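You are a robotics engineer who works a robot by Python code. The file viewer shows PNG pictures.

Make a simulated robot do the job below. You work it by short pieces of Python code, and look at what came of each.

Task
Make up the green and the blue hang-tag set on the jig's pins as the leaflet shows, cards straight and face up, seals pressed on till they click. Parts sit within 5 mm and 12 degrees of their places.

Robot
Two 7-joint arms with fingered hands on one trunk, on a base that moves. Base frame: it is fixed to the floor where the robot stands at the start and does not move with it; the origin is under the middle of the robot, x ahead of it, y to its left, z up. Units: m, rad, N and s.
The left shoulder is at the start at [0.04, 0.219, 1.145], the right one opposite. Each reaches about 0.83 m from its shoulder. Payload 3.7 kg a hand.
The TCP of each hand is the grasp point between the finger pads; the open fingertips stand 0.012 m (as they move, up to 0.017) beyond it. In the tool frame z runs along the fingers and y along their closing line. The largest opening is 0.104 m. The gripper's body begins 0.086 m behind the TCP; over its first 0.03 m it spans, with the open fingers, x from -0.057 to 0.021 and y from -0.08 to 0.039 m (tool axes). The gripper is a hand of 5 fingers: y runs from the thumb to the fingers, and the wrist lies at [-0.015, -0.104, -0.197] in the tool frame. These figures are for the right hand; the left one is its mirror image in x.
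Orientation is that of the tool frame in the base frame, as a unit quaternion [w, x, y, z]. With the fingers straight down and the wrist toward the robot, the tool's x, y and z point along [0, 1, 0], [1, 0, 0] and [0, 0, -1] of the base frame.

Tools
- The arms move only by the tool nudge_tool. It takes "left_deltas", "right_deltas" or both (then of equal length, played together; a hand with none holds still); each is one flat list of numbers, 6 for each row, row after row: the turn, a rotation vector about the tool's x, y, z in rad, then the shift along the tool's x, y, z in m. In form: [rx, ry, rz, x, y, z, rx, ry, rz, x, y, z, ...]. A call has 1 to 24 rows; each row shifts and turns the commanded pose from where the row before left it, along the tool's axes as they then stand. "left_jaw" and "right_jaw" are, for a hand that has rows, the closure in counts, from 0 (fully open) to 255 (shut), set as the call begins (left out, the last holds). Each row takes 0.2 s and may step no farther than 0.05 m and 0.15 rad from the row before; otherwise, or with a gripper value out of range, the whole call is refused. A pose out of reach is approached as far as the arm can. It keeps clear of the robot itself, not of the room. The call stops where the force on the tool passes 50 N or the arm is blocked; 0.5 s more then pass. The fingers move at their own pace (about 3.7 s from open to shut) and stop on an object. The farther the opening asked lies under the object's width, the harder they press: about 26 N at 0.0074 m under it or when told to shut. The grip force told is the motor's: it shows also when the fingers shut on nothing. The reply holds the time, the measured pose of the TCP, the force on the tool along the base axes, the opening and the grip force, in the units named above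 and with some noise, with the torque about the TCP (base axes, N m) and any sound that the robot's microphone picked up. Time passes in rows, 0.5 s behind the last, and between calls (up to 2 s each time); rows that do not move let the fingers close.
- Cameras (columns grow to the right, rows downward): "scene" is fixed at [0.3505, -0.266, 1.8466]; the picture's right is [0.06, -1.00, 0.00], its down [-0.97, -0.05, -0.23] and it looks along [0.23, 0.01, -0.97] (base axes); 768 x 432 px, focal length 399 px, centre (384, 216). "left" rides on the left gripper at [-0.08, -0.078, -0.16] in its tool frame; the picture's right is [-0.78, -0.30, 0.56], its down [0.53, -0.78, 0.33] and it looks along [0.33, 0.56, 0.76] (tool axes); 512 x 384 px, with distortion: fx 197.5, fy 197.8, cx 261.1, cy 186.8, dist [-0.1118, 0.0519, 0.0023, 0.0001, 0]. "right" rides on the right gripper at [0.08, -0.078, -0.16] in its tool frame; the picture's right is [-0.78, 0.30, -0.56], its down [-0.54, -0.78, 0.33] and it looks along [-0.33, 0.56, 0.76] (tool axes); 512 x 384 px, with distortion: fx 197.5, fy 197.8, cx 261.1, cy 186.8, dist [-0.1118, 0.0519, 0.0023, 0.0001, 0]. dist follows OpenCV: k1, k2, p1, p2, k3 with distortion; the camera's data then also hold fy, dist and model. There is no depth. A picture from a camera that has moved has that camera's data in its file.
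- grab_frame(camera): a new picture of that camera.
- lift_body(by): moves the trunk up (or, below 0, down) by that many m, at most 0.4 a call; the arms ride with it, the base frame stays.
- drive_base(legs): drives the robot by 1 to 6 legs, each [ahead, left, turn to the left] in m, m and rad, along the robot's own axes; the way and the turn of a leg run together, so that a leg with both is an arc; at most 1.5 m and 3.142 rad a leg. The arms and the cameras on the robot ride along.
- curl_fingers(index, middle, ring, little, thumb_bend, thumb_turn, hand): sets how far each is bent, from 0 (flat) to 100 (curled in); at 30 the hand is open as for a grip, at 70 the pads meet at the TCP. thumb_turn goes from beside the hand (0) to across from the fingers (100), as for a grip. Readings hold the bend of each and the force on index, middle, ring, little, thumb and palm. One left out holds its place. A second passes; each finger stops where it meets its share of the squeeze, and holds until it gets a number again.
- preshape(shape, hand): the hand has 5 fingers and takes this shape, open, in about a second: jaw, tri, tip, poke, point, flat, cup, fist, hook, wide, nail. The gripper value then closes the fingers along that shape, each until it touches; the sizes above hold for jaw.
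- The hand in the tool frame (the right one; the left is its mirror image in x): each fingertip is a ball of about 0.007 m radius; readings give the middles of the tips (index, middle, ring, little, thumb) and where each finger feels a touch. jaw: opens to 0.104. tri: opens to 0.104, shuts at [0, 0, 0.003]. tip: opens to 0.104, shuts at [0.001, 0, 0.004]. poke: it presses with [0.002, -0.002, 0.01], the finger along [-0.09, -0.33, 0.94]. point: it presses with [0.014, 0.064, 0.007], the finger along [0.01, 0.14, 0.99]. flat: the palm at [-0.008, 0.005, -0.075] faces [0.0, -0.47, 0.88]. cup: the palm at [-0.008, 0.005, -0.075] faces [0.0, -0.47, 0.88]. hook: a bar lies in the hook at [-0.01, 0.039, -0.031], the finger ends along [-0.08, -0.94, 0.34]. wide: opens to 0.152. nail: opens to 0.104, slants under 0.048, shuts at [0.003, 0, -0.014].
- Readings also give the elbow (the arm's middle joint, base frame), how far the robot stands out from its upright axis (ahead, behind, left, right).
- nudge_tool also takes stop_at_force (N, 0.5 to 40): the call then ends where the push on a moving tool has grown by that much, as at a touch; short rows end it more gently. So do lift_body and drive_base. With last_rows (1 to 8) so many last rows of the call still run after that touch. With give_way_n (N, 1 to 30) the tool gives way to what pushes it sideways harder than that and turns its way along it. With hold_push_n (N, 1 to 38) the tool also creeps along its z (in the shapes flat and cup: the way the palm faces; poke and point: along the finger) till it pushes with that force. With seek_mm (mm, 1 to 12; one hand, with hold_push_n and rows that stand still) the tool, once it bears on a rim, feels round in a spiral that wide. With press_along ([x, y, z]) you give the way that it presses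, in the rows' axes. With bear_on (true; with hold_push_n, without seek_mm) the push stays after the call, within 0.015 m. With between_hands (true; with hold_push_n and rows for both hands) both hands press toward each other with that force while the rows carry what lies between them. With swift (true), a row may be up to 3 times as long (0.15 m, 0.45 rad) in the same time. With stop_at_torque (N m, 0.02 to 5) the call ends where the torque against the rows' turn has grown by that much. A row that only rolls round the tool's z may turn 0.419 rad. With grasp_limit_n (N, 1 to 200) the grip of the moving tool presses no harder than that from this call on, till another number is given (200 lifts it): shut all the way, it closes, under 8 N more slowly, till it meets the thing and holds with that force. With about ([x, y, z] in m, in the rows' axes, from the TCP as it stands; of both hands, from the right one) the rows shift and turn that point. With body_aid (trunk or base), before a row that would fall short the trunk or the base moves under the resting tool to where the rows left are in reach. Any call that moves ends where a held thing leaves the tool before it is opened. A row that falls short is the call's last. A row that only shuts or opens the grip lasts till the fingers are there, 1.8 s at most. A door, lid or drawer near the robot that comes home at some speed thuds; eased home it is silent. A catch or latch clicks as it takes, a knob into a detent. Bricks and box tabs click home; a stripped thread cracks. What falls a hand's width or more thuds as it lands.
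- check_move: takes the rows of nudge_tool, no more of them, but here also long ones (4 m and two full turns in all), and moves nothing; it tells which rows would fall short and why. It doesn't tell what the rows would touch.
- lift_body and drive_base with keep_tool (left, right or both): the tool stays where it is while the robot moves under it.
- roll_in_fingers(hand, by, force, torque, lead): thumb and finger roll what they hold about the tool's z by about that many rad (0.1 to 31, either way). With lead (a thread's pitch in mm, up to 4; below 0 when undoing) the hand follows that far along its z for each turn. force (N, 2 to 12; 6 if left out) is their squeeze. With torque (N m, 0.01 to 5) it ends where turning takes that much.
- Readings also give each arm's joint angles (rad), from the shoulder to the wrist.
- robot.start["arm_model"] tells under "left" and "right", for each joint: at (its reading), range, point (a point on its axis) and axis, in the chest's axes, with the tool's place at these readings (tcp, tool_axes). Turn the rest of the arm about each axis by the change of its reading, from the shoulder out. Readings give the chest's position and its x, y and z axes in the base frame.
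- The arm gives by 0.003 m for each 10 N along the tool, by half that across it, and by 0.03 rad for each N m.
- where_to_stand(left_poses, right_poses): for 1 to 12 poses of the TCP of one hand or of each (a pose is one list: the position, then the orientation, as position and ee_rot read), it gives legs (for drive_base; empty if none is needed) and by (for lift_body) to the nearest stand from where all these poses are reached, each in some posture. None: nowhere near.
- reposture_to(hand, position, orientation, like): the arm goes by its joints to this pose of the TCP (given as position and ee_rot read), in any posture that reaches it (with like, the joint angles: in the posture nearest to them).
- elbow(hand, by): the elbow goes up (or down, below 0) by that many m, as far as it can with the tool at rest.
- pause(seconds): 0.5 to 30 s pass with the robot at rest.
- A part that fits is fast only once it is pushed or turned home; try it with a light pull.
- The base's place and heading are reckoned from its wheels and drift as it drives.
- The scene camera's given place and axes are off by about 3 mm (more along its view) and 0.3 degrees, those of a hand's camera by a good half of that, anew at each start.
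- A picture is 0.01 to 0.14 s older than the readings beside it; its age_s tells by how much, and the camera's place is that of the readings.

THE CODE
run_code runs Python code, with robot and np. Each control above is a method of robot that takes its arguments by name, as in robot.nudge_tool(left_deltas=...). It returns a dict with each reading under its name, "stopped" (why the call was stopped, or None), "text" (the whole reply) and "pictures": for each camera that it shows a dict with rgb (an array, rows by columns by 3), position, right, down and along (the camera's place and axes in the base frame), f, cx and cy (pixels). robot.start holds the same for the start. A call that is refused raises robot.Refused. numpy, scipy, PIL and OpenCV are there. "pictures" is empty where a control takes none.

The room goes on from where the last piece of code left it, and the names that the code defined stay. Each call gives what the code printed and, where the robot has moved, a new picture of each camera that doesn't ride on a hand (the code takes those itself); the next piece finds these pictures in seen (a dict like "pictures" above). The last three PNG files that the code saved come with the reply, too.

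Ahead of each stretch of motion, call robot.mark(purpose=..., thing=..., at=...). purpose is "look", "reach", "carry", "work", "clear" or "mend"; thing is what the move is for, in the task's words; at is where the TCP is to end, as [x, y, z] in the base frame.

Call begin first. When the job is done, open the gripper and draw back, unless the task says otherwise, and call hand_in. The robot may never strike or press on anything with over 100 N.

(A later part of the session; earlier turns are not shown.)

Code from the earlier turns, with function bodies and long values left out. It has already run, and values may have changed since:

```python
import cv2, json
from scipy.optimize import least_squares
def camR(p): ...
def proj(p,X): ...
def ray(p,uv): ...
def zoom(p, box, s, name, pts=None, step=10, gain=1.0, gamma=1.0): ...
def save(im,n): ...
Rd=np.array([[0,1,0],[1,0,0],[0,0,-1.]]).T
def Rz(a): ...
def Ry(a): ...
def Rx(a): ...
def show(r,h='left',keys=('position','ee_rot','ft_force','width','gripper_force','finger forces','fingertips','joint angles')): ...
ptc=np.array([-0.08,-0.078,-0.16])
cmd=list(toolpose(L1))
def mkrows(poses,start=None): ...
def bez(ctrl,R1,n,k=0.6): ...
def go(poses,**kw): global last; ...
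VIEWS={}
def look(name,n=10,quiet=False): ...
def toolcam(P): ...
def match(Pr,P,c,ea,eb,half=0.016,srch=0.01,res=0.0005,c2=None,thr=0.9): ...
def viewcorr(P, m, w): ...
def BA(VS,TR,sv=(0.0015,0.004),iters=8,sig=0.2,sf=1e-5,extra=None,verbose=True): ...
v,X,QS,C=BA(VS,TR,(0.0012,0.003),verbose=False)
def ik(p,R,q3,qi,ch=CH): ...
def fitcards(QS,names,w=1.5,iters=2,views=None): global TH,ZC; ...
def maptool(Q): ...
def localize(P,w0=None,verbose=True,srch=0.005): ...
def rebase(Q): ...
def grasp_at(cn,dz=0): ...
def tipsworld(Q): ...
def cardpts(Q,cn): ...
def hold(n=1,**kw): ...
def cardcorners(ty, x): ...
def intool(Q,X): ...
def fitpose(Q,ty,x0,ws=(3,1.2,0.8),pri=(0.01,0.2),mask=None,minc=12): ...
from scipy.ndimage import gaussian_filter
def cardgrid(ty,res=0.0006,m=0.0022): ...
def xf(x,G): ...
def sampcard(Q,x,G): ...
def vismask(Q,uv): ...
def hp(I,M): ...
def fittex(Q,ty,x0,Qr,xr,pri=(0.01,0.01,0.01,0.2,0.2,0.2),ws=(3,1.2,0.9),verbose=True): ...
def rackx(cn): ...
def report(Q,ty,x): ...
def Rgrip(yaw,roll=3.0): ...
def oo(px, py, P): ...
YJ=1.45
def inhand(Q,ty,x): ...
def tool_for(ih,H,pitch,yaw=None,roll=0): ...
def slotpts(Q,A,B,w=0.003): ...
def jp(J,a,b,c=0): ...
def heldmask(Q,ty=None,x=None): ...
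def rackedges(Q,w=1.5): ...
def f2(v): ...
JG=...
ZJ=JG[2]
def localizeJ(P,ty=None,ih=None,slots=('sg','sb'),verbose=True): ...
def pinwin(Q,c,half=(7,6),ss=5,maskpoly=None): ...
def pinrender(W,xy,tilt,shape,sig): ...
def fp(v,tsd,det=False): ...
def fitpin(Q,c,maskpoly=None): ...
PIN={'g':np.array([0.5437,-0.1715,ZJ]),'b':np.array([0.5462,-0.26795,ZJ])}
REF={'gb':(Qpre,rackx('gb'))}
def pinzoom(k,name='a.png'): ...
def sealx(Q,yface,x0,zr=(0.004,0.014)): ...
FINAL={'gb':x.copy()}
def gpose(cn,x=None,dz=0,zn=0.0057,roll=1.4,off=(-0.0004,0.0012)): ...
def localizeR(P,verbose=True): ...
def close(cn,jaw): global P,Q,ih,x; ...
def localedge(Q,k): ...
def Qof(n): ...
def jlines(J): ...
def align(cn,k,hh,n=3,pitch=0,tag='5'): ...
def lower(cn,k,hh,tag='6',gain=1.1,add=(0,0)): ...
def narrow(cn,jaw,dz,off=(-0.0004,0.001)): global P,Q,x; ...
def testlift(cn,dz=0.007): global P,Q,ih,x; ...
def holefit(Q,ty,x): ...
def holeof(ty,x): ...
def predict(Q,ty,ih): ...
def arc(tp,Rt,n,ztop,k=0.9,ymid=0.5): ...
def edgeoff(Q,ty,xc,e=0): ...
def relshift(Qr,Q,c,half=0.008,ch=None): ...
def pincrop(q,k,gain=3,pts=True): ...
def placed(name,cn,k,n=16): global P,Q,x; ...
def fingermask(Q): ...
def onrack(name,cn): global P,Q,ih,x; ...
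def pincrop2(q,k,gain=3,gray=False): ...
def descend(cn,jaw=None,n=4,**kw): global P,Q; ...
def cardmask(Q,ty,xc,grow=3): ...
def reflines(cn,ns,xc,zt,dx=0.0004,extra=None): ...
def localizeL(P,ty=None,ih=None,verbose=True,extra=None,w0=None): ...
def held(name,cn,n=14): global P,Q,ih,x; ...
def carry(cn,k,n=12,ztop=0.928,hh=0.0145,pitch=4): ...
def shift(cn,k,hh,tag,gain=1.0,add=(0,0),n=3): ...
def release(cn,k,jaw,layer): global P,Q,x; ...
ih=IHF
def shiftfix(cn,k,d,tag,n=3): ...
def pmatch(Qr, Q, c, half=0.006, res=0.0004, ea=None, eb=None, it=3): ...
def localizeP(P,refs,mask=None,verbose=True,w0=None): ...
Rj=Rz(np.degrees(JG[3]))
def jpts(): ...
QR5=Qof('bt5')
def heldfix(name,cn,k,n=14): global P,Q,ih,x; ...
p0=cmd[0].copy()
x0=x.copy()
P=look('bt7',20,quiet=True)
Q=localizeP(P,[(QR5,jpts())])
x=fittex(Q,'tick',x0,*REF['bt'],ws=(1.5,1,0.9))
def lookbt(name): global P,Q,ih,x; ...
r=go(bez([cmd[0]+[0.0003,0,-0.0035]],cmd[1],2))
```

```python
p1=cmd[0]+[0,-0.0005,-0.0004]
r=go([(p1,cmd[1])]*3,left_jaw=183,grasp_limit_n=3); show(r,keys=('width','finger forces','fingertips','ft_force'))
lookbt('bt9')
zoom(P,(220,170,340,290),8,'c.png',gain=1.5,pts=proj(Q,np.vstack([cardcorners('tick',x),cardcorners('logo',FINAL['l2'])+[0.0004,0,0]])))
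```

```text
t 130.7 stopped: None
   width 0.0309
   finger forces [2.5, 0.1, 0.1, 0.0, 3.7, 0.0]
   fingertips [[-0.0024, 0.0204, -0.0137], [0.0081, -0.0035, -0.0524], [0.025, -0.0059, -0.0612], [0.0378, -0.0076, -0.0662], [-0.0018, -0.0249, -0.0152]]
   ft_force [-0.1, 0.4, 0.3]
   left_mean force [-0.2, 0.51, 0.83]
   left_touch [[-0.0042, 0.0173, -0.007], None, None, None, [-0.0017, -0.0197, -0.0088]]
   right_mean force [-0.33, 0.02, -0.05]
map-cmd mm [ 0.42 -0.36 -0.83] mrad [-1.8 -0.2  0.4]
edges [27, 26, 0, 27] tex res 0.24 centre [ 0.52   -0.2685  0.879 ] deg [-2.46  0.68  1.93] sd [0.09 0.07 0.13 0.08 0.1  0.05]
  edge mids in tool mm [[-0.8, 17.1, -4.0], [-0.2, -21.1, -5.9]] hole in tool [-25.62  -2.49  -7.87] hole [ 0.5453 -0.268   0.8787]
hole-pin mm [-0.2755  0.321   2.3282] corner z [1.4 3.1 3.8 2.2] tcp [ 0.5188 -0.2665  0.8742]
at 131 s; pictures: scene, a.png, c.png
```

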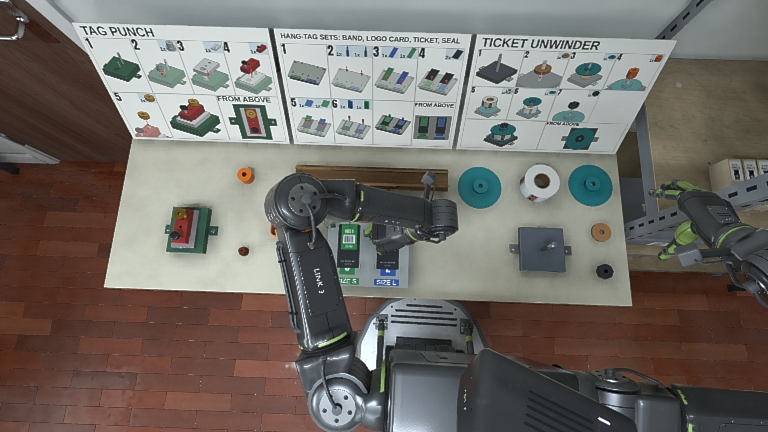

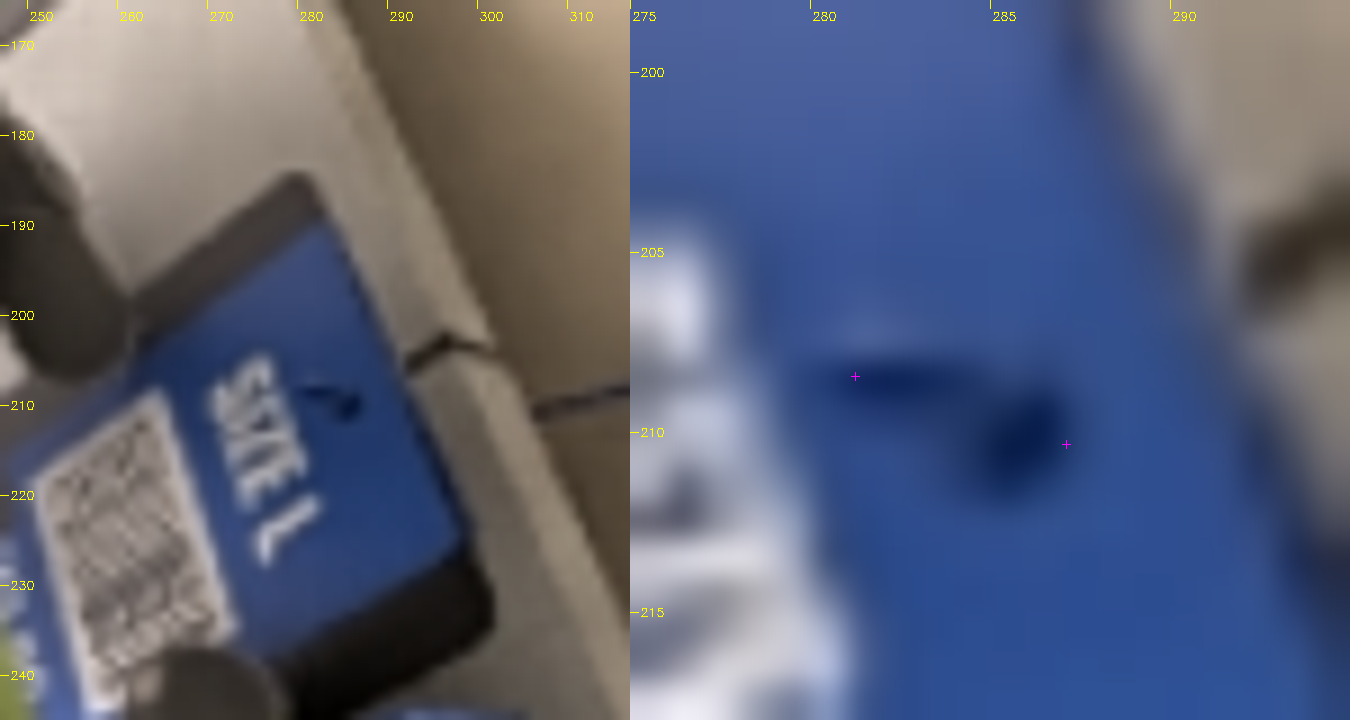

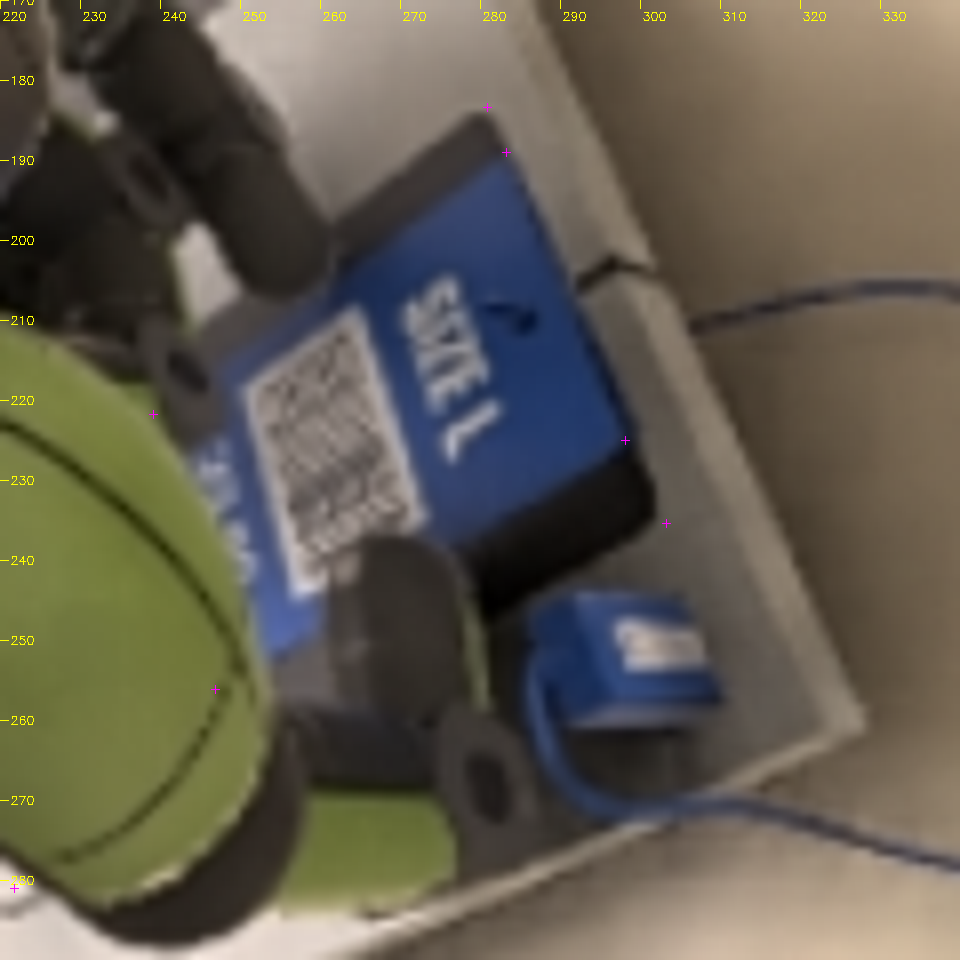

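```python
p1=cmd[0]+[0.0002,0,0.0012]
robot.mark(purpose='clear',thing='blue ticket',at=[float(v) for v in p1])
r=go([(p1,cmd[1])]*2,left_jaw=141); show(r,keys=('width','finger forces','fingertips','ft_force'))
x[3:5]=0
lookbt('bt10')
zoom(P,(220,170,340,290),8,'c.png',gain=1.5,pts=proj(Q,np.vstack([cardcorners('tick',x),cardcorners('logo',FINAL['l2'])+[0.0004,0,0]])))
```

```text
t 131.6 stopped: None
   width 0.0471
   finger forces [0.1, 0.1, 0.0, 0.0, 0.1, 0.0]
   fingertips [[-0.001, 0.0294, -0.0137], [0.0094, -0.004, -0.0516], [0.025, -0.0071, -0.0587], [0.0374, -0.0085, -0.065], [-0.0004, -0.0314, -0.0143]]
   ft_force [0.5, -0.2, 0.1]
map-cmd mm [ 0.58 -0.84 -0.54] mrad [-1.7  0.5  1.3]
edges [39, 30, 0, 38] tex res 0.24 centre [ 0.5204 -0.2697  0.879 ] deg [-0.04  0.51  3.83] sd [0.07 0.05 0.1  0.07 0.09 0.04]
  edge mids in tool mm [[0.3, 16.8, -4.0], [-0.6, -21.4, -4.4]] hole in tool [-25.27  -2.01  -7.24] hole [ 0.5457 -0.2683  0.8787]
hole-pin mm [ 0.0597 -0.0177  2.3981] corner z [2.3 2.4 2.9 2.9] tcp [ 0.5196 -0.2674  0.8748]
at 132 s; pictures: scene, a.png, c.png
```

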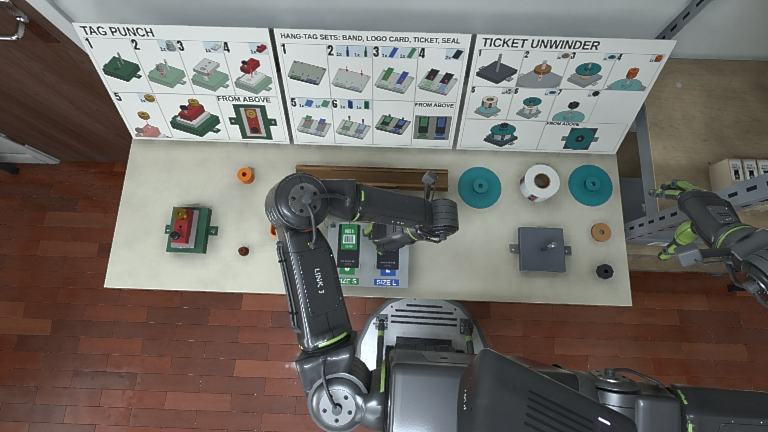

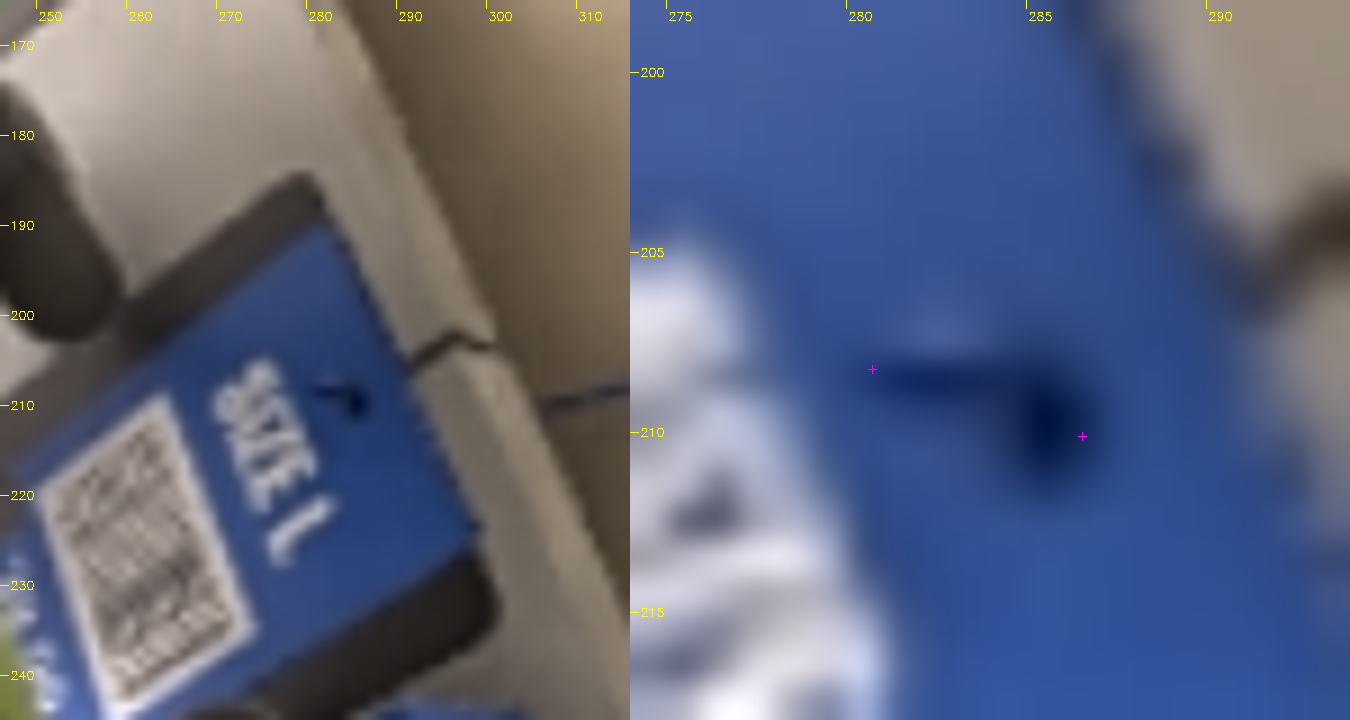

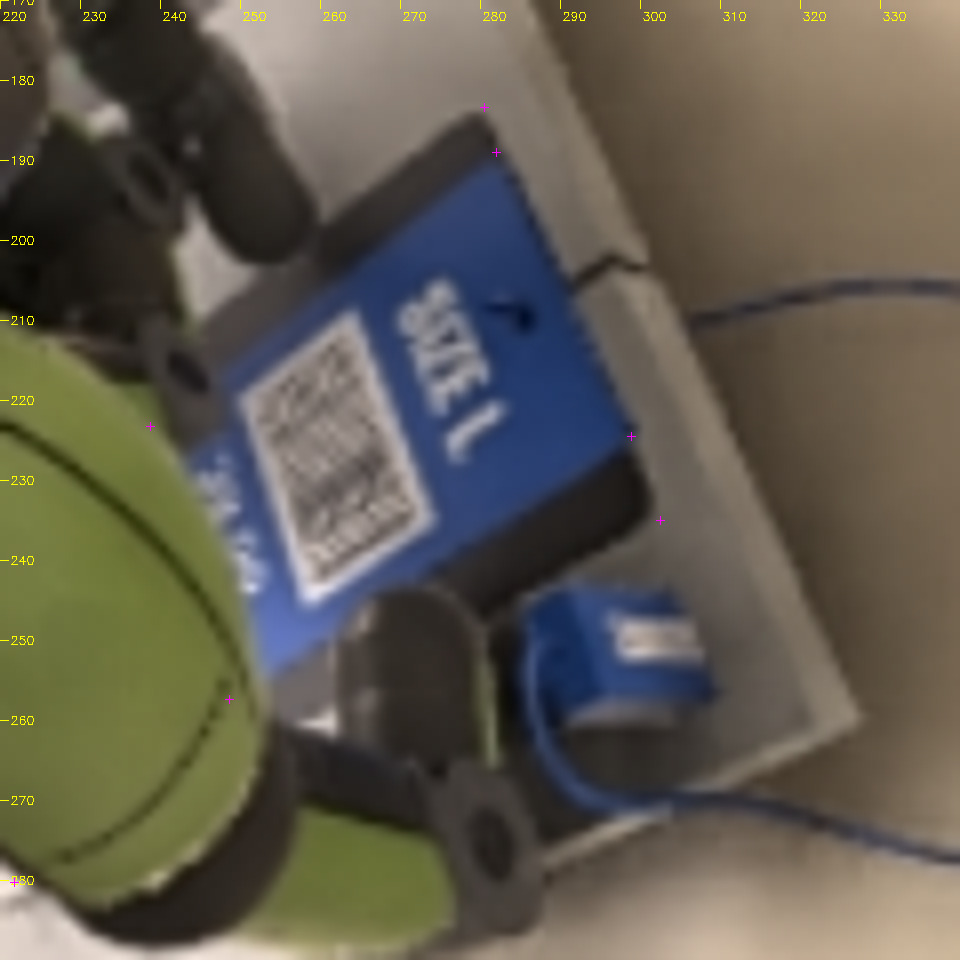

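```python
ims=[]
for n,c in (('bt10',(0.547,-0.308)),('bt4',(0.547,-0.308)),('l2e',(0.547,-0.308)),('bb4',(0.547,-0.308)),('gt7',(0.543,-0.131)),('gt4',(0.543,-0.131)),('l17',(0.543,-0.131)),('J2',(0.543,-0.131))):
    q=Qof(n); u=proj(q,[c[0],c[1],0.889])[0].astype(int); print(n,q['position'])
    ims.append(zoom(q,(u[0]-22,u[1]-20,u[0]+22,u[1]+24),9,None,gain=1.7))
save(np.vstack([np.hstack(ims[:4]),np.hstack(ims[4:])]),'a.png')
print(list(QS), [k for k in VIEWS if 'w' not in VIEWS[k]])
ims=[]
for n in [k for k in VIEWS if 'w' in VIEWS[k]]:
    q=Qof(n)
    for c in ((0.547,-0.308),(0.543,-0.131)):
        X=np.array([c[0],c[1],0.889]); u=proj(q,X)[0]
        if 5<u[0]<507 and 5<u[1]<379 and not heldmask(q)[int(u[1]),int(u[0])] and ((X-q['position'])@camR(q))[2]>0.05: print(n,c[1],np.round(u),np.round((q['position']-X)*1e3),end=' | ')
```

```text
bt10 [ 0.6214 -0.3417  1.0223]
bt4 [ 0.611  -0.3421  1.0398]
l2e [ 0.5926 -0.3506  1.0332]
bb4 [ 0.5679 -0.3488  1.0439]
gt7 [ 0.6132 -0.2523  1.0225]
gt4 [ 0.613  -0.2521  1.0353]
l17 [ 0.5866 -0.2446  1.0292]
J2 [ 0.5585 -0.2502  1.0423]
['S0', 'L0', 'R0', 'L1', 'R1', 'H1'] ['gb_h1', 'N0', 'S_bt1']
H3 -0.131 [168. 137.] [ 225. -331.  150.] | H3b -0.131 [168. 137.] [ 225. -332.  150.] | gb_g0 -0.131 [162. 133.] [ 225. -333.  137.] | gb_g1 -0.131 [162. 133.] [ 225. -333.  137.] | gb_g2 -0.131 [162. 134.] [ 225. -334.  138.] | gb_g3 -0.131 [162. 133.] [ 225. -333.  138.] | gb_g4 -0.131 [162. 133.] [ 225. -333.  138.] | gb_m1 -0.131 [163. 136.] [ 225. -330.  142.] | gb_m2 -0.131 [167. 141.] [ 224. -342.  135.] | gb_m3 -0.131 [167. 142.] [ 224. -339.  135.] | J1 -0.308 [354. 302.] [ 45.   9. 181.] | J1 -0.131 [278. 149.] [  49. -168.  181.] | N1 -0.131 [174. 143.] [ 224. -329.  164.] | N2 -0.131 [160. 135.] [ 223. -335.  128.] |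 N3 -0.131 [158. 134.] [ 223. -334.  124.] | N4 -0.131 [158. 134.] [ 223. -334.  125.] | N5 -0.131 [161. 136.] [ 223. -333.  130.] | N6 -0.131 [161. 136.] [ 223. -334.  130.] | J2 -0.131 [308. 151.] [  15. -119.  153.] | J3 -0.131 [298. 157.] [  25. -119.  151.] | J4 -0.131 [294. 155.] [  27. -118.  145.] | J5 -0.131 [293. 153.] [  27. -119.  143.] | J6 -0.131 [292. 153.] [  27. -118.  142.] | bb1 -0.131 [162. 366.] [217.   7. 135.] | bb2 -0.131 [151. 368.] [217.   6. 125.] | bb4 -0.308 [340. 231.] [ 21. -41. 155.] | bb4 -0.131 [265. 109.] [  25. -218.  155.] | bb5 -0.308 [340. 229.] [ 30. -38. 148.] | bb5 -0.131 [260. 106.] [  34. -215.  148.] | bb6 -0.308 [336. 231.] [ 31. -37. 139.] | bb6 -0.131 [256. 103.] [  35. -214.  139.] | bb7 -0.308 [336. 229.] [ 30. -37. 138.] | bb7 -0.131 [255. 102.] [  34. -214.  138.] | l22 -0.131 [160. 158.] [ 223. -265.  129.] | l22b -0.131 [158. 159.] [ 224. -262.  128.] | l23 -0.131 [159. 158.] [ 223. -262.  129.] | l24 -0.308 [333. 236.] [ 31. -36. 154.] | l24 -0.131 [263. 108.] [  35. -213.  154.] | l25 -0.308 [331. 236.] [ 33. -35. 152.] | l25 -0.131 [260. 107.] [  37. -212.  152.] | l2tl -0.131 [161. 162.] [ 222. -263.  132.] | l26 -0.308 [326. 232.] [ 33. -37. 144.] | l26 -0.131 [256. 102.] [  37. -214.  144.] | l27 -0.308 [328. 234.] [ 34. -37. 147.] | l27 -0.131 [258. 104.] [  38. -214.  147.] | l28 -0.308 [328. 234.] [ 34. -37. 147.] | l28 -0.131 [258. 104.] [  38. -214.  147.] | l29 -0.308 [332. 236.] [ 33. -36. 156.] | l29 -0.131 [262. 109.] [  37. -213.  156.] | l2a -0.308 [308. 246.] [ 48. -39. 149.] | l2a -0.131 [250. 116.] [  52. -216.  149.] | l2b -0.308 [305. 245.] [ 48. -39. 145.] | l2b -0.131 [248. 114.] [  52. -216.  145.] | l2c -0.308 [304. 247.] [ 50. -38. 145.] | l2c -0.131 [247. 115.] [  54. -215.  145.] | l2d -0.308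 [303. 246.] [ 50. -39. 145.] | l2d -0.131 [247. 115.] [  54. -216.  145.] | l2e -0.308 [304. 242.] [ 46. -43. 144.] | l2e -0.131 [242. 116.] [  50. -220.  144.] | l14 -0.131 [293. 161.] [  43. -113.  153.] | l15 -0.131 [290. 159.] [  43. -114.  149.] | l16 -0.131 [287. 157.] [  43. -115.  145.] | l16b -0.131 [287. 157.] [  43. -114.  145.] | l16c -0.131 [287. 157.] [  43. -113.  144.] | l16d -0.131 [286. 157.] [  43. -113.  141.] | l16e -0.131 [284. 157.] [  46. -113.  140.] | l16f -0.131 [285. 156.] [  43. -113.  140.] | l17 -0.131 [285. 157.] [  44. -114.  140.] | gt4 -0.131 [273. 177.] [  70. -121.  146.] | gt5 -0.131 [269. 175.] [  71. -122.  140.] | gt6 -0.131 [265. 174.] [  71. -121.  135.] | gt6b -0.131 [264. 172.] [  71. -122.  133.] | gt7 -0.131 [264. 172.] [  70. -121.  133.] | bt4 -0.308 [307. 252.] [ 64. -34. 151.] | bt4 -0.131 [250. 121.] [  68. -211.  151.] | bt5 -0.308 [306. 253.] [ 72. -32. 143.] | bt5 -0.131 [250. 118.] [  76. -209.  143.] | bt6 -0.308 [301. 254.] [ 74. -31. 138.] | bt6 -0.131 [246. 117.] [  78. -208.  138.] | bt6b -0.308 [300. 254.] [ 73. -31. 136.] | bt6b -0.131 [246. 116.] [  77. -208.  136.] | bt6c -0.308 [298. 254.] [ 73. -32. 133.] | bt6c -0.131 [244. 115.] [  77. -209.  133.] | bt6d -0.308 [300. 253.] [ 72. -32. 134.] | bt6d -0.131 [245. 115.] [  76. -209.  134.] | bt7 -0.308 [300. 253.] [ 73. -32. 136.] | bt7 -0.131 [245. 116.] [  77. -209.  136.] | bt8 -0.308 [298. 253.] [ 73. -33. 134.] | bt8 -0.131 [244. 115.] [  77. -210.  134.] | bt9 -0.308 [296. 252.] [ 73. -33. 133.] | bt9 -0.131 [243. 114.] [  77. -210.  133.] | bt10 -0.308 [296. 252.] [ 74. -34. 133.] | bt10 -0.131 [243. 115.] [  78. -211.  133.] |
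at 132 s; pictures: a.png
```

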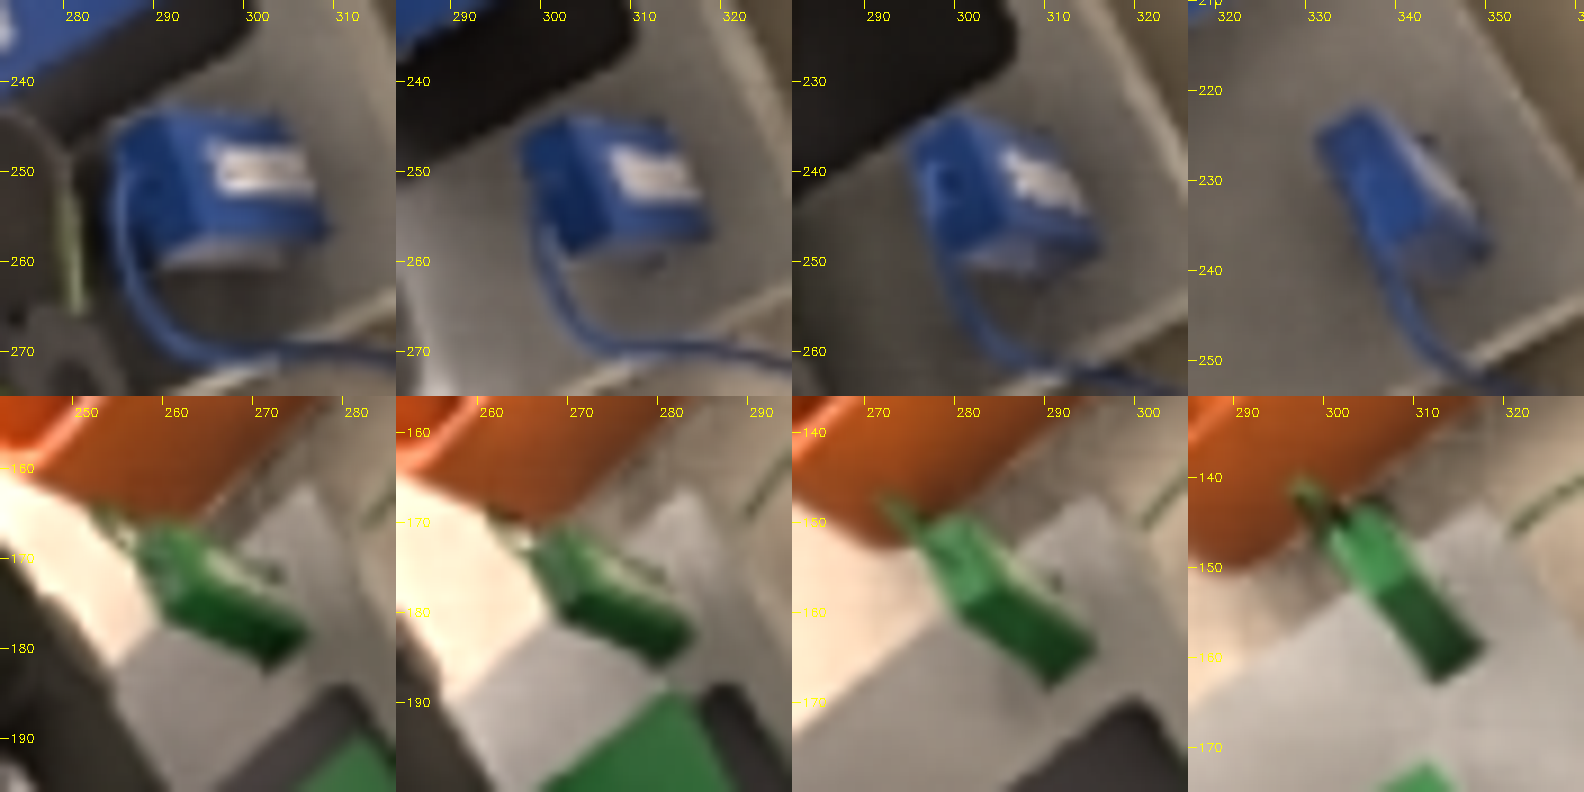

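```python
def cover(q,X,box,sig=0.55):
    # soft coverage of a convex planar polygon in the pixel box
    uv=proj(q,X); U,V=np.meshgrid(np.arange(box[0],box[2])+.5,np.arange(box[1],box[3])+.5)
    ss=4; o=(np.arange(ss)+.5)/ss-.5
    Uf=(np.arange(box[0],box[2])[:,None]+.5+o).ravel(); Vf=(np.arange(box[1],box[3])[:,None]+.5+o).ravel(); U,V=np.meshgrid(Uf,Vf)
    ar=np.sum(uv[:,0]*np.roll(uv[:,1],-1)-np.roll(uv[:,0],-1)*uv[:,1]); m=np.ones_like(U)
    for i in range(len(uv)):
        a,b=uv[i],uv[(i+1)%len(uv)]; d=(b-a)/(np.linalg.norm(b-a)+1e-9); s=np.sign(ar)*(d[0]*(V-a[1])-d[1]*(U-a[0])); m*=np.clip(s*ss+.5,0,1)
    m=gaussian_filter(m,sig*ss); return m.reshape(len(Vf)//ss,ss,len(Uf)//ss,ss).mean((1,3))
def sealfaces(q,top,R,a,b,h,lab=None):
    def W(L): return top+np.array(L)@R.T
    F=[W([[a/2,b/2,0],[a/2,-b/2,0],[-a/2,-b/2,0],[-a/2,b/2,0]])]; c=(q['position']-top)@R; sx,sy=np.sign(c[0]),np.sign(c[1])
    if abs(c[0])>a/2: F.append(W([[sx*a/2,b/2,0],[sx*a/2,-b/2,0],[sx*a/2,-b/2,-h],[sx*a/2,b/2,-h]]))
    if abs(c[1])>b/2+0.004: F.append(W([[a/2,sy*b/2,0],[-a/2,sy*b/2,0],[-a/2,sy*b/2,-h],[a/2,sy*b/2,-h]]))
    if lab is not None: F.append(W([[sx*a/2,lab[0]/2,-lab[1]],[sx*a/2,-lab[0]/2,-lab[1]],[sx*a/2,-lab[0]/2,-lab[2]],[sx*a/2,lab[0]/2,-lab[2]]]))
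    return F
def fitseal(qs,v0,free):
    v0=np.array(v0,float)
    def mk(v): return np.array([v[0],v[1],ZJ*1e3+v[2]])*1e-3,Rz(v[3])@Ry(v[9])@Rx(v[10]),v[4]*1e-3,v[5]*1e-3,v[2]*1e-3,v[6:9]*1e-3
    for rnd in range(3):
        D=[]
        for q in qs:
            F=sealfaces(q,*mk(v0)); uv=proj(q,np.vstack(F)); box=(int(uv[:,0].min())-4,int(uv[:,1].min())-4,int(uv[:,0].max())+5,int(uv[:,1].max())+5)
            m=sum(cover(q,f,box,0.3) for f in F)>0.5; M=cv2.dilate(m.astype(np.uint8),cv2.getStructuringElement(cv2.MORPH_ELLIPSE,(5,5)))>0
            I=q['rgbf'][box[1]:box[3],box[0]:box[2]]; Bg=cv2.inpaint(np.clip(I,0,255).astype(np.uint8),M.astype(np.uint8),2,cv2.INPAINT_TELEA).astype(float)
            D.append((q,box,M,I[M],Bg[M]))
        def f(u):
            v=v0.copy(); v[free]=u; out=[]
            for q,box,M,I,Bg in D:
                C=np.stack([cover(q,f_,box)[M] for f_ in sealfaces(q,*mk(v))],1); al=np.clip(C[:,:-1].sum(1),0,1)[:,None]; T=I-(1-al)*Bg
                out.append((T-C@np.linalg.lstsq(C,T,rcond=None)[0]).ravel())
            return np.concatenate(out)/6
        s=least_squares(f,v0[free],jac=lambda u:np.stack([(f(u+e_*0.08)-f(u-e_*0.08))/0.16 for e_ in np.eye(len(u))],1),loss='soft_l1',max_nfev=8); v0[free]=s.x
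    print(np.round(v0,2),'rms',round(float(np.sqrt(np.mean(s.fun**2))*6),1)); return v0,mk(v0)
qb=[Qof(n) for n in ('bt10','bt4','bt6b','bt5','l2e','l2a','J1')]
vb,SB=fitseal(qb,[547,-308,21,1.4,6.2,11,4.5,6,18,0,0],[0,1,2,3,4,5,6,7,8])
qg=[Qof(n) for n in ('gt7','gt4','gt5','gt6','bt10','bb1')]
vg,SG=fitseal(qg,[543,-131,vb[2],1.4,*vb[4:9],0,0],[0,1,2,3,4,5])
ims=[]
for qs,S_ in((qb,SB),(qg,SG)):
    row=[]
    for q in (qs[0],qs[1],qs[4],qs[-1]):
        uv=proj(q,np.vstack(sealfaces(q,*S_))); u=uv.mean(0).astype(int); row.append(zoom(q,(u[0]-20,u[1]-18,u[0]+20,u[1]+18),10,None,gain=1.7,pts=uv))
    ims.append(np.hstack(row))
save(np.vstack(ims),'a.png')
for n,pts in (('bt10',[(287.3,250.5),(286.3,255),(287,262),(290,267),(295,270),(303,270),(315,271.5)]),('l2e',[(296.3,240),(297,248),(299,255),(303,260),(310,262),(322,264)]),('bb4',[(336,232),(339,241),(343,248),(348,252)])):
    q=Qof(n); d=ray(q,pts); t=(vb[0]*1e-3-q['position'][0])/d[:,0]; print(n,np.round((q['position']+d*t[:,None])[:,1:],4).tolist())
```

```text
[ 547.05 -307.9    20.91    0.4     5.4    11.23    4.42    5.12   20.49    0.      0.  ] rms 8.1
[ 542.79 -131.44   19.34    4.43    6.11   11.03    4.42    5.12   20.49    0.      0.  ] rms 11.2
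bt10 [[-0.3075, 0.9], [-0.3108, 0.9032], [-0.3157, 0.9052], [-0.3191, 0.9036], [-0.3214, 0.8987], [-0.3218, 0.8881], [-0.3238, 0.8707]]
l2e [[-0.3086, 0.9043], [-0.3152, 0.9094], [-0.3202, 0.9111], [-0.3234, 0.908], [-0.3243, 0.8967], [-0.3249, 0.8717]]
bb4 [[-0.3126, 0.9081], [-0.3202, 0.915], [-0.3248, 0.9143], [-0.3265, 0.9042]]
at 132 s; pictures: a.png
```

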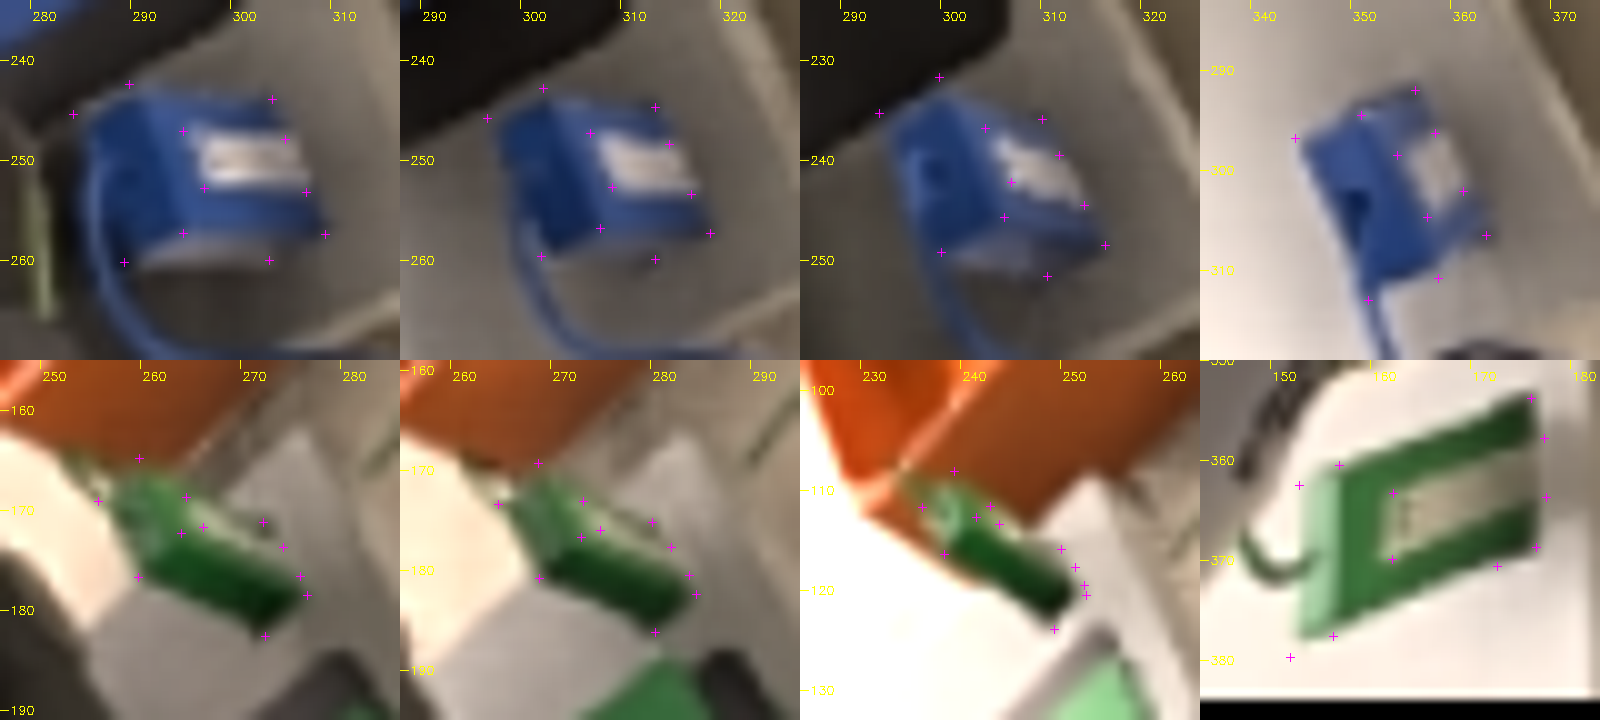

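```python
def Rseal(lean=15,roll=0,yaw=None): return Rz(YJ if yaw is None else yaw)@Ry(-roll)@Rx(lean)@Rd
print(np.round(Rseal(15),3), 'camera offset',Rseal(15)@ptc)
SEAL={'b':PIN['b']+Rj@[0.0002,-0.0399,0],'g':PIN['g']+Rj@[0,0.040,0]}; print(SEAL)
for lean in (0,10,20):
    R=Rseal(lean); ps=[(cmd[0]+[0,0,0.03],cmd[1]),(SEAL['b']+[0,0,0.03],R),(SEAL['b']+[0,0,0.003],R),(SEAL['b']+[0,0,0.025],R),(PIN['b']+[0,0,0.025],R),(PIN['b']+[0,0,0.008],R),(PIN['b']+[0,0,0.04],R),(SEAL['g']+[0,0,0.04],R),(SEAL['g']+[0,0,0.003],R),(SEAL['g']+[0,0,0.025],R),(PIN['g']+[0,0,0.025],R),(PIN['g']+[0,0,0.008],R)]
    c=robot.check_move(left_deltas=mkrows(ps)); print(lean,c['text'])
    for m in (3,9): print('   ',m,robot.check_move(left_deltas=mkrows(ps[:m]))['text'].replace('\n',' | '))
```

```text
[[-0.024  1.    -0.007]
 [ 0.966  0.025  0.259]
 [ 0.259  0.    -0.966]] camera offset [-0.075  -0.1206  0.1338]
{'b': array([ 0.5468, -0.3082,  0.8763]), 'g': array([ 0.5427, -0.1316,  0.8763])}
0 every row is in reach
left fingertips at the last pose, as now bent (base frame): [[0.573, -0.172, 0.9], [0.539, -0.163, 0.937], [0.536, -0.147, 0.945], [0.534, -0.135, 0.951], [0.511, -0.174, 0.9]]
    3 every row is in reach | left fingertips at the last pose, as now bent (base frame): [[0.577, -0.309, 0.895], [0.542, -0.3, 0.932], [0.539, -0.284, 0.94], [0.538, -0.272, 0.946], [0.515, -0.311, 0.895]]
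    9 every row is in reach | left fingertips at the last pose, as now bent (base frame): [[0.572, -0.132, 0.895], [0.538, -0.123, 0.932], [0.535, -0.107, 0.94], [0.533, -0.095, 0.946], [0.51, -0.134, 0.895]]
10 every row is in reach
left fingertips at the last pose, as now bent (base frame): [[0.573, -0.175, 0.9], [0.539, -0.172, 0.938], [0.536, -0.158, 0.948], [0.535, -0.147, 0.956], [0.511, -0.176, 0.9]]
    3 every row is in reach | left fingertips at the last pose, as now bent (base frame): [[0.577, -0.311, 0.894], [0.543, -0.309, 0.933], [0.539, -0.294, 0.943], [0.538, -0.284, 0.951], [0.515, -0.313, 0.894]]
    9 every row is in reach | left fingertips at the last pose, as now bent (base frame): [[0.572, -0.135, 0.895], [0.538, -0.132, 0.933], [0.535, -0.118, 0.943], [0.534, -0.107, 0.951], [0.51, -0.136, 0.895]]
20 every row is in reach
left fingertips at the last pose, as now bent (base frame): [[0.573, -0.177, 0.899], [0.54, -0.181, 0.937], [0.536, -0.169, 0.95], [0.535, -0.16, 0.96], [0.511, -0.179, 0.899]]
    3 every row is in reach | left fingertips at the last pose, as now bent (base frame): [[0.577, -0.314, 0.894], [0.543, -0.318, 0.932], [0.539, -0.305, 0.945], [0.538, -0.296, 0.955], [0.515, -0.315, 0.894]]
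    9 every row is in reach | left fingertips at the last pose, as now bent (base frame): [[0.572, -0.137, 0.894], [0.538, -0.141, 0.932], [0.535, -0.129, 0.945], [0.534, -0.12, 0.955], [0.51, -0.139, 0.894]]
at 132 s; pictures: scene
```

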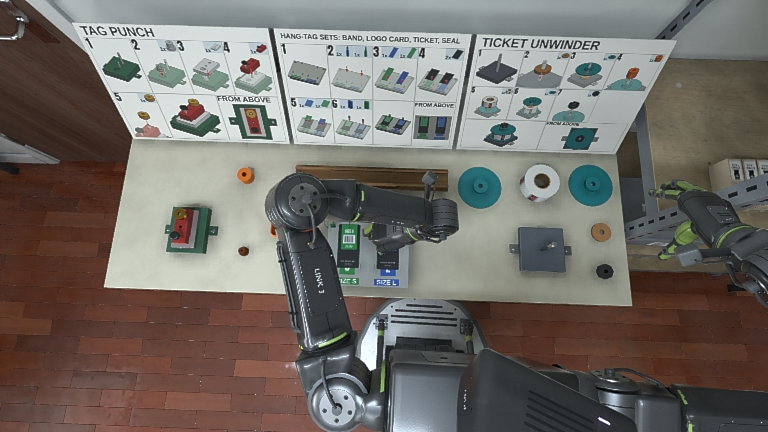

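```python
TIP=np.array([-0.003,-0.0010,-0.0114]); GH=0.0145
def sealpose(k,dz=0,R=None):
    R=Rseal(15) if R is None else R; return SEAL[k]+[0,0,GH+dz]-R@TIP,R
tp,Rt=sealpose('b',0.013)
robot.mark(purpose='reach',thing='blue seal',at=[float(v) for v in sealpose('b')[0]])
p0,R0_=cmd[0].copy(),cmd[1]
pre=[(p0+[0,0,0.005],R0_)]
cmd[0]=pre[-1][0]; mid=bez([[p0[0],p0[1],0.925],[p0[0]+0.006,p0[1]-0.010,0.925],[tp[0],tp[1],0.922],tp+[0,0,0.005]],Rt,16,k=0.55); cmd[0]=p0
poses=pre+mid+[(tp,Rt)]
rows=np.array(mkrows(poses)).reshape(-1,6); print('max turn',np.linalg.norm(rows[:,:3],axis=1).max())
for i,(p_,R_) in enumerate(poses):
    g=max(0.018,0.031-0.0028*i); print(np.round(p_,4),'index',np.round(p_+R_@(TIP+[0,g,0]),3),'thumb',np.round(p_+R_@(TIP-[0,g,0]),3))
c=robot.check_move(left_deltas=mkrows(poses))['text']; print(c.split('\n')[0])
```

```text
max turn 0.12643578295240626
[ 0.5196 -0.2674  0.8798] index [ 0.523 -0.237  0.891] thumb [ 0.525 -0.299  0.891]
[ 0.5196 -0.2674  0.8828] index [ 0.524 -0.24   0.894] thumb [ 0.524 -0.297  0.893]
[ 0.5197 -0.2675  0.8867] index [ 0.526 -0.244  0.898] thumb [ 0.522 -0.294  0.897]
[ 0.5198 -0.2677  0.8915] index [ 0.528 -0.247  0.903] thumb [ 0.52  -0.292  0.902]
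[ 0.5201 -0.2682  0.8969] index [ 0.53  -0.252  0.908] thumb [ 0.519 -0.29   0.907]
[ 0.5207 -0.2691  0.9029] index [ 0.531 -0.255  0.914] thumb [ 0.518 -0.289  0.913]
[ 0.5219 -0.2707  0.909 ] index [ 0.534 -0.258  0.92 ] thumb [ 0.517 -0.29   0.919]
[ 0.524  -0.2736  0.9146] index [ 0.538 -0.263  0.926] thumb [ 0.517 -0.292  0.925]
[ 0.5274 -0.278   0.9185] index [ 0.543 -0.269  0.93 ] thumb [ 0.518 -0.296  0.929]
[ 0.5316 -0.2833  0.9199] index [ 0.548 -0.277  0.931] thumb [ 0.52 -0.3   0.93]
[ 0.5358 -0.2884  0.9191] index [ 0.553 -0.284  0.93 ] thumb [ 0.522 -0.303  0.929]
[ 0.5397 -0.2931  0.9169] index [ 0.557 -0.291  0.928] thumb [ 0.525 -0.306  0.927]
[ 0.5429 -0.2969  0.9136] index [ 0.561 -0.297  0.924] thumb [ 0.527 -0.309  0.924]
[ 0.5454 -0.2997  0.9096] index [ 0.563 -0.301  0.92 ] thumb [ 0.528 -0.31   0.92 ]
[ 0.5468 -0.3014  0.9054] index [ 0.564 -0.305  0.916] thumb [ 0.529 -0.31   0.915]
[ 0.5475 -0.3022  0.9016] index [ 0.565 -0.307  0.912] thumb [ 0.529 -0.309  0.912]
[ 0.5476 -0.3023  0.8986] index [ 0.565 -0.308  0.909] thumb [ 0.529 -0.309  0.909]
[ 0.5476 -0.3023  0.8936] index [ 0.565 -0.308  0.904] thumb [ 0.529 -0.309  0.904]
every row is in reach
at 132 s; pictures: scene
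```

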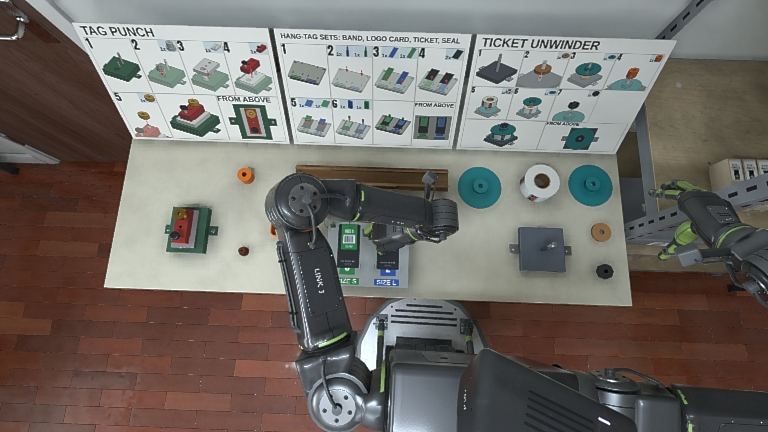

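```python
poses[0]=(poses[0][0]+[0,0.0008,0],poses[0][1]); poses[1]=(poses[1][0]+[0,0.0006,0.001],poses[1][1])
r=go(poses,left_jaw=206); show(r)
P=look('sb1',20); P['w']=np.zeros(6); Q=Qof('sb1')
pts=np.vstack([cardcorners('logo',FINAL['l2']),cardcorners('tick',FINAL['bt']),[jp(JG,JG[6],-JG[5]),jp(JG,JG[7],-JG[5])],np.vstack(sealfaces(Q,SEAL['b']+[0,0,0.0197],Rj,0.005,0.010,0.0197))])
save(zoom(P,(0,0,512,384),2.4,None,gain=1.3,step=50),'a.png')
zoom(P,(230,180,330,290),10,'b.png',gain=1.6,pts=proj(Q,pts))
```

```text
t 135.6 stopped: None
   position [0.5479, -0.3018, 0.8949]
   ee_rot [-0.093, 0.692, 0.71, 0.091]
   ft_force [0.2, 0.1, -0.3]
   width 0.0206
   gripper_force 0.0
   finger forces [0.0, 0.0, 0.0, 0.0, 0.1, 0.1]
   fingertips [[-0.0032, 0.0169, -0.0146], [0.0088, -0.0041, -0.048], [0.0243, -0.0077, -0.0557], [0.0368, -0.0087, -0.0621], [-0.0018, -0.0182, -0.0145]]
   joint angles [1.981, 0.393, -2.192, 2.354, -2.149, 1.461, -1.161]
sb1 cmd [ 0.5476 -0.3023  0.8936] cam-cmd mm [2.2529 0.2077 0.8631] read-cmd mm [0.288  0.5119 1.3   ] rot mrad [-1.7195 -1.5048  0.0695]
at 136 s; pictures: scene, a.png, b.png
```

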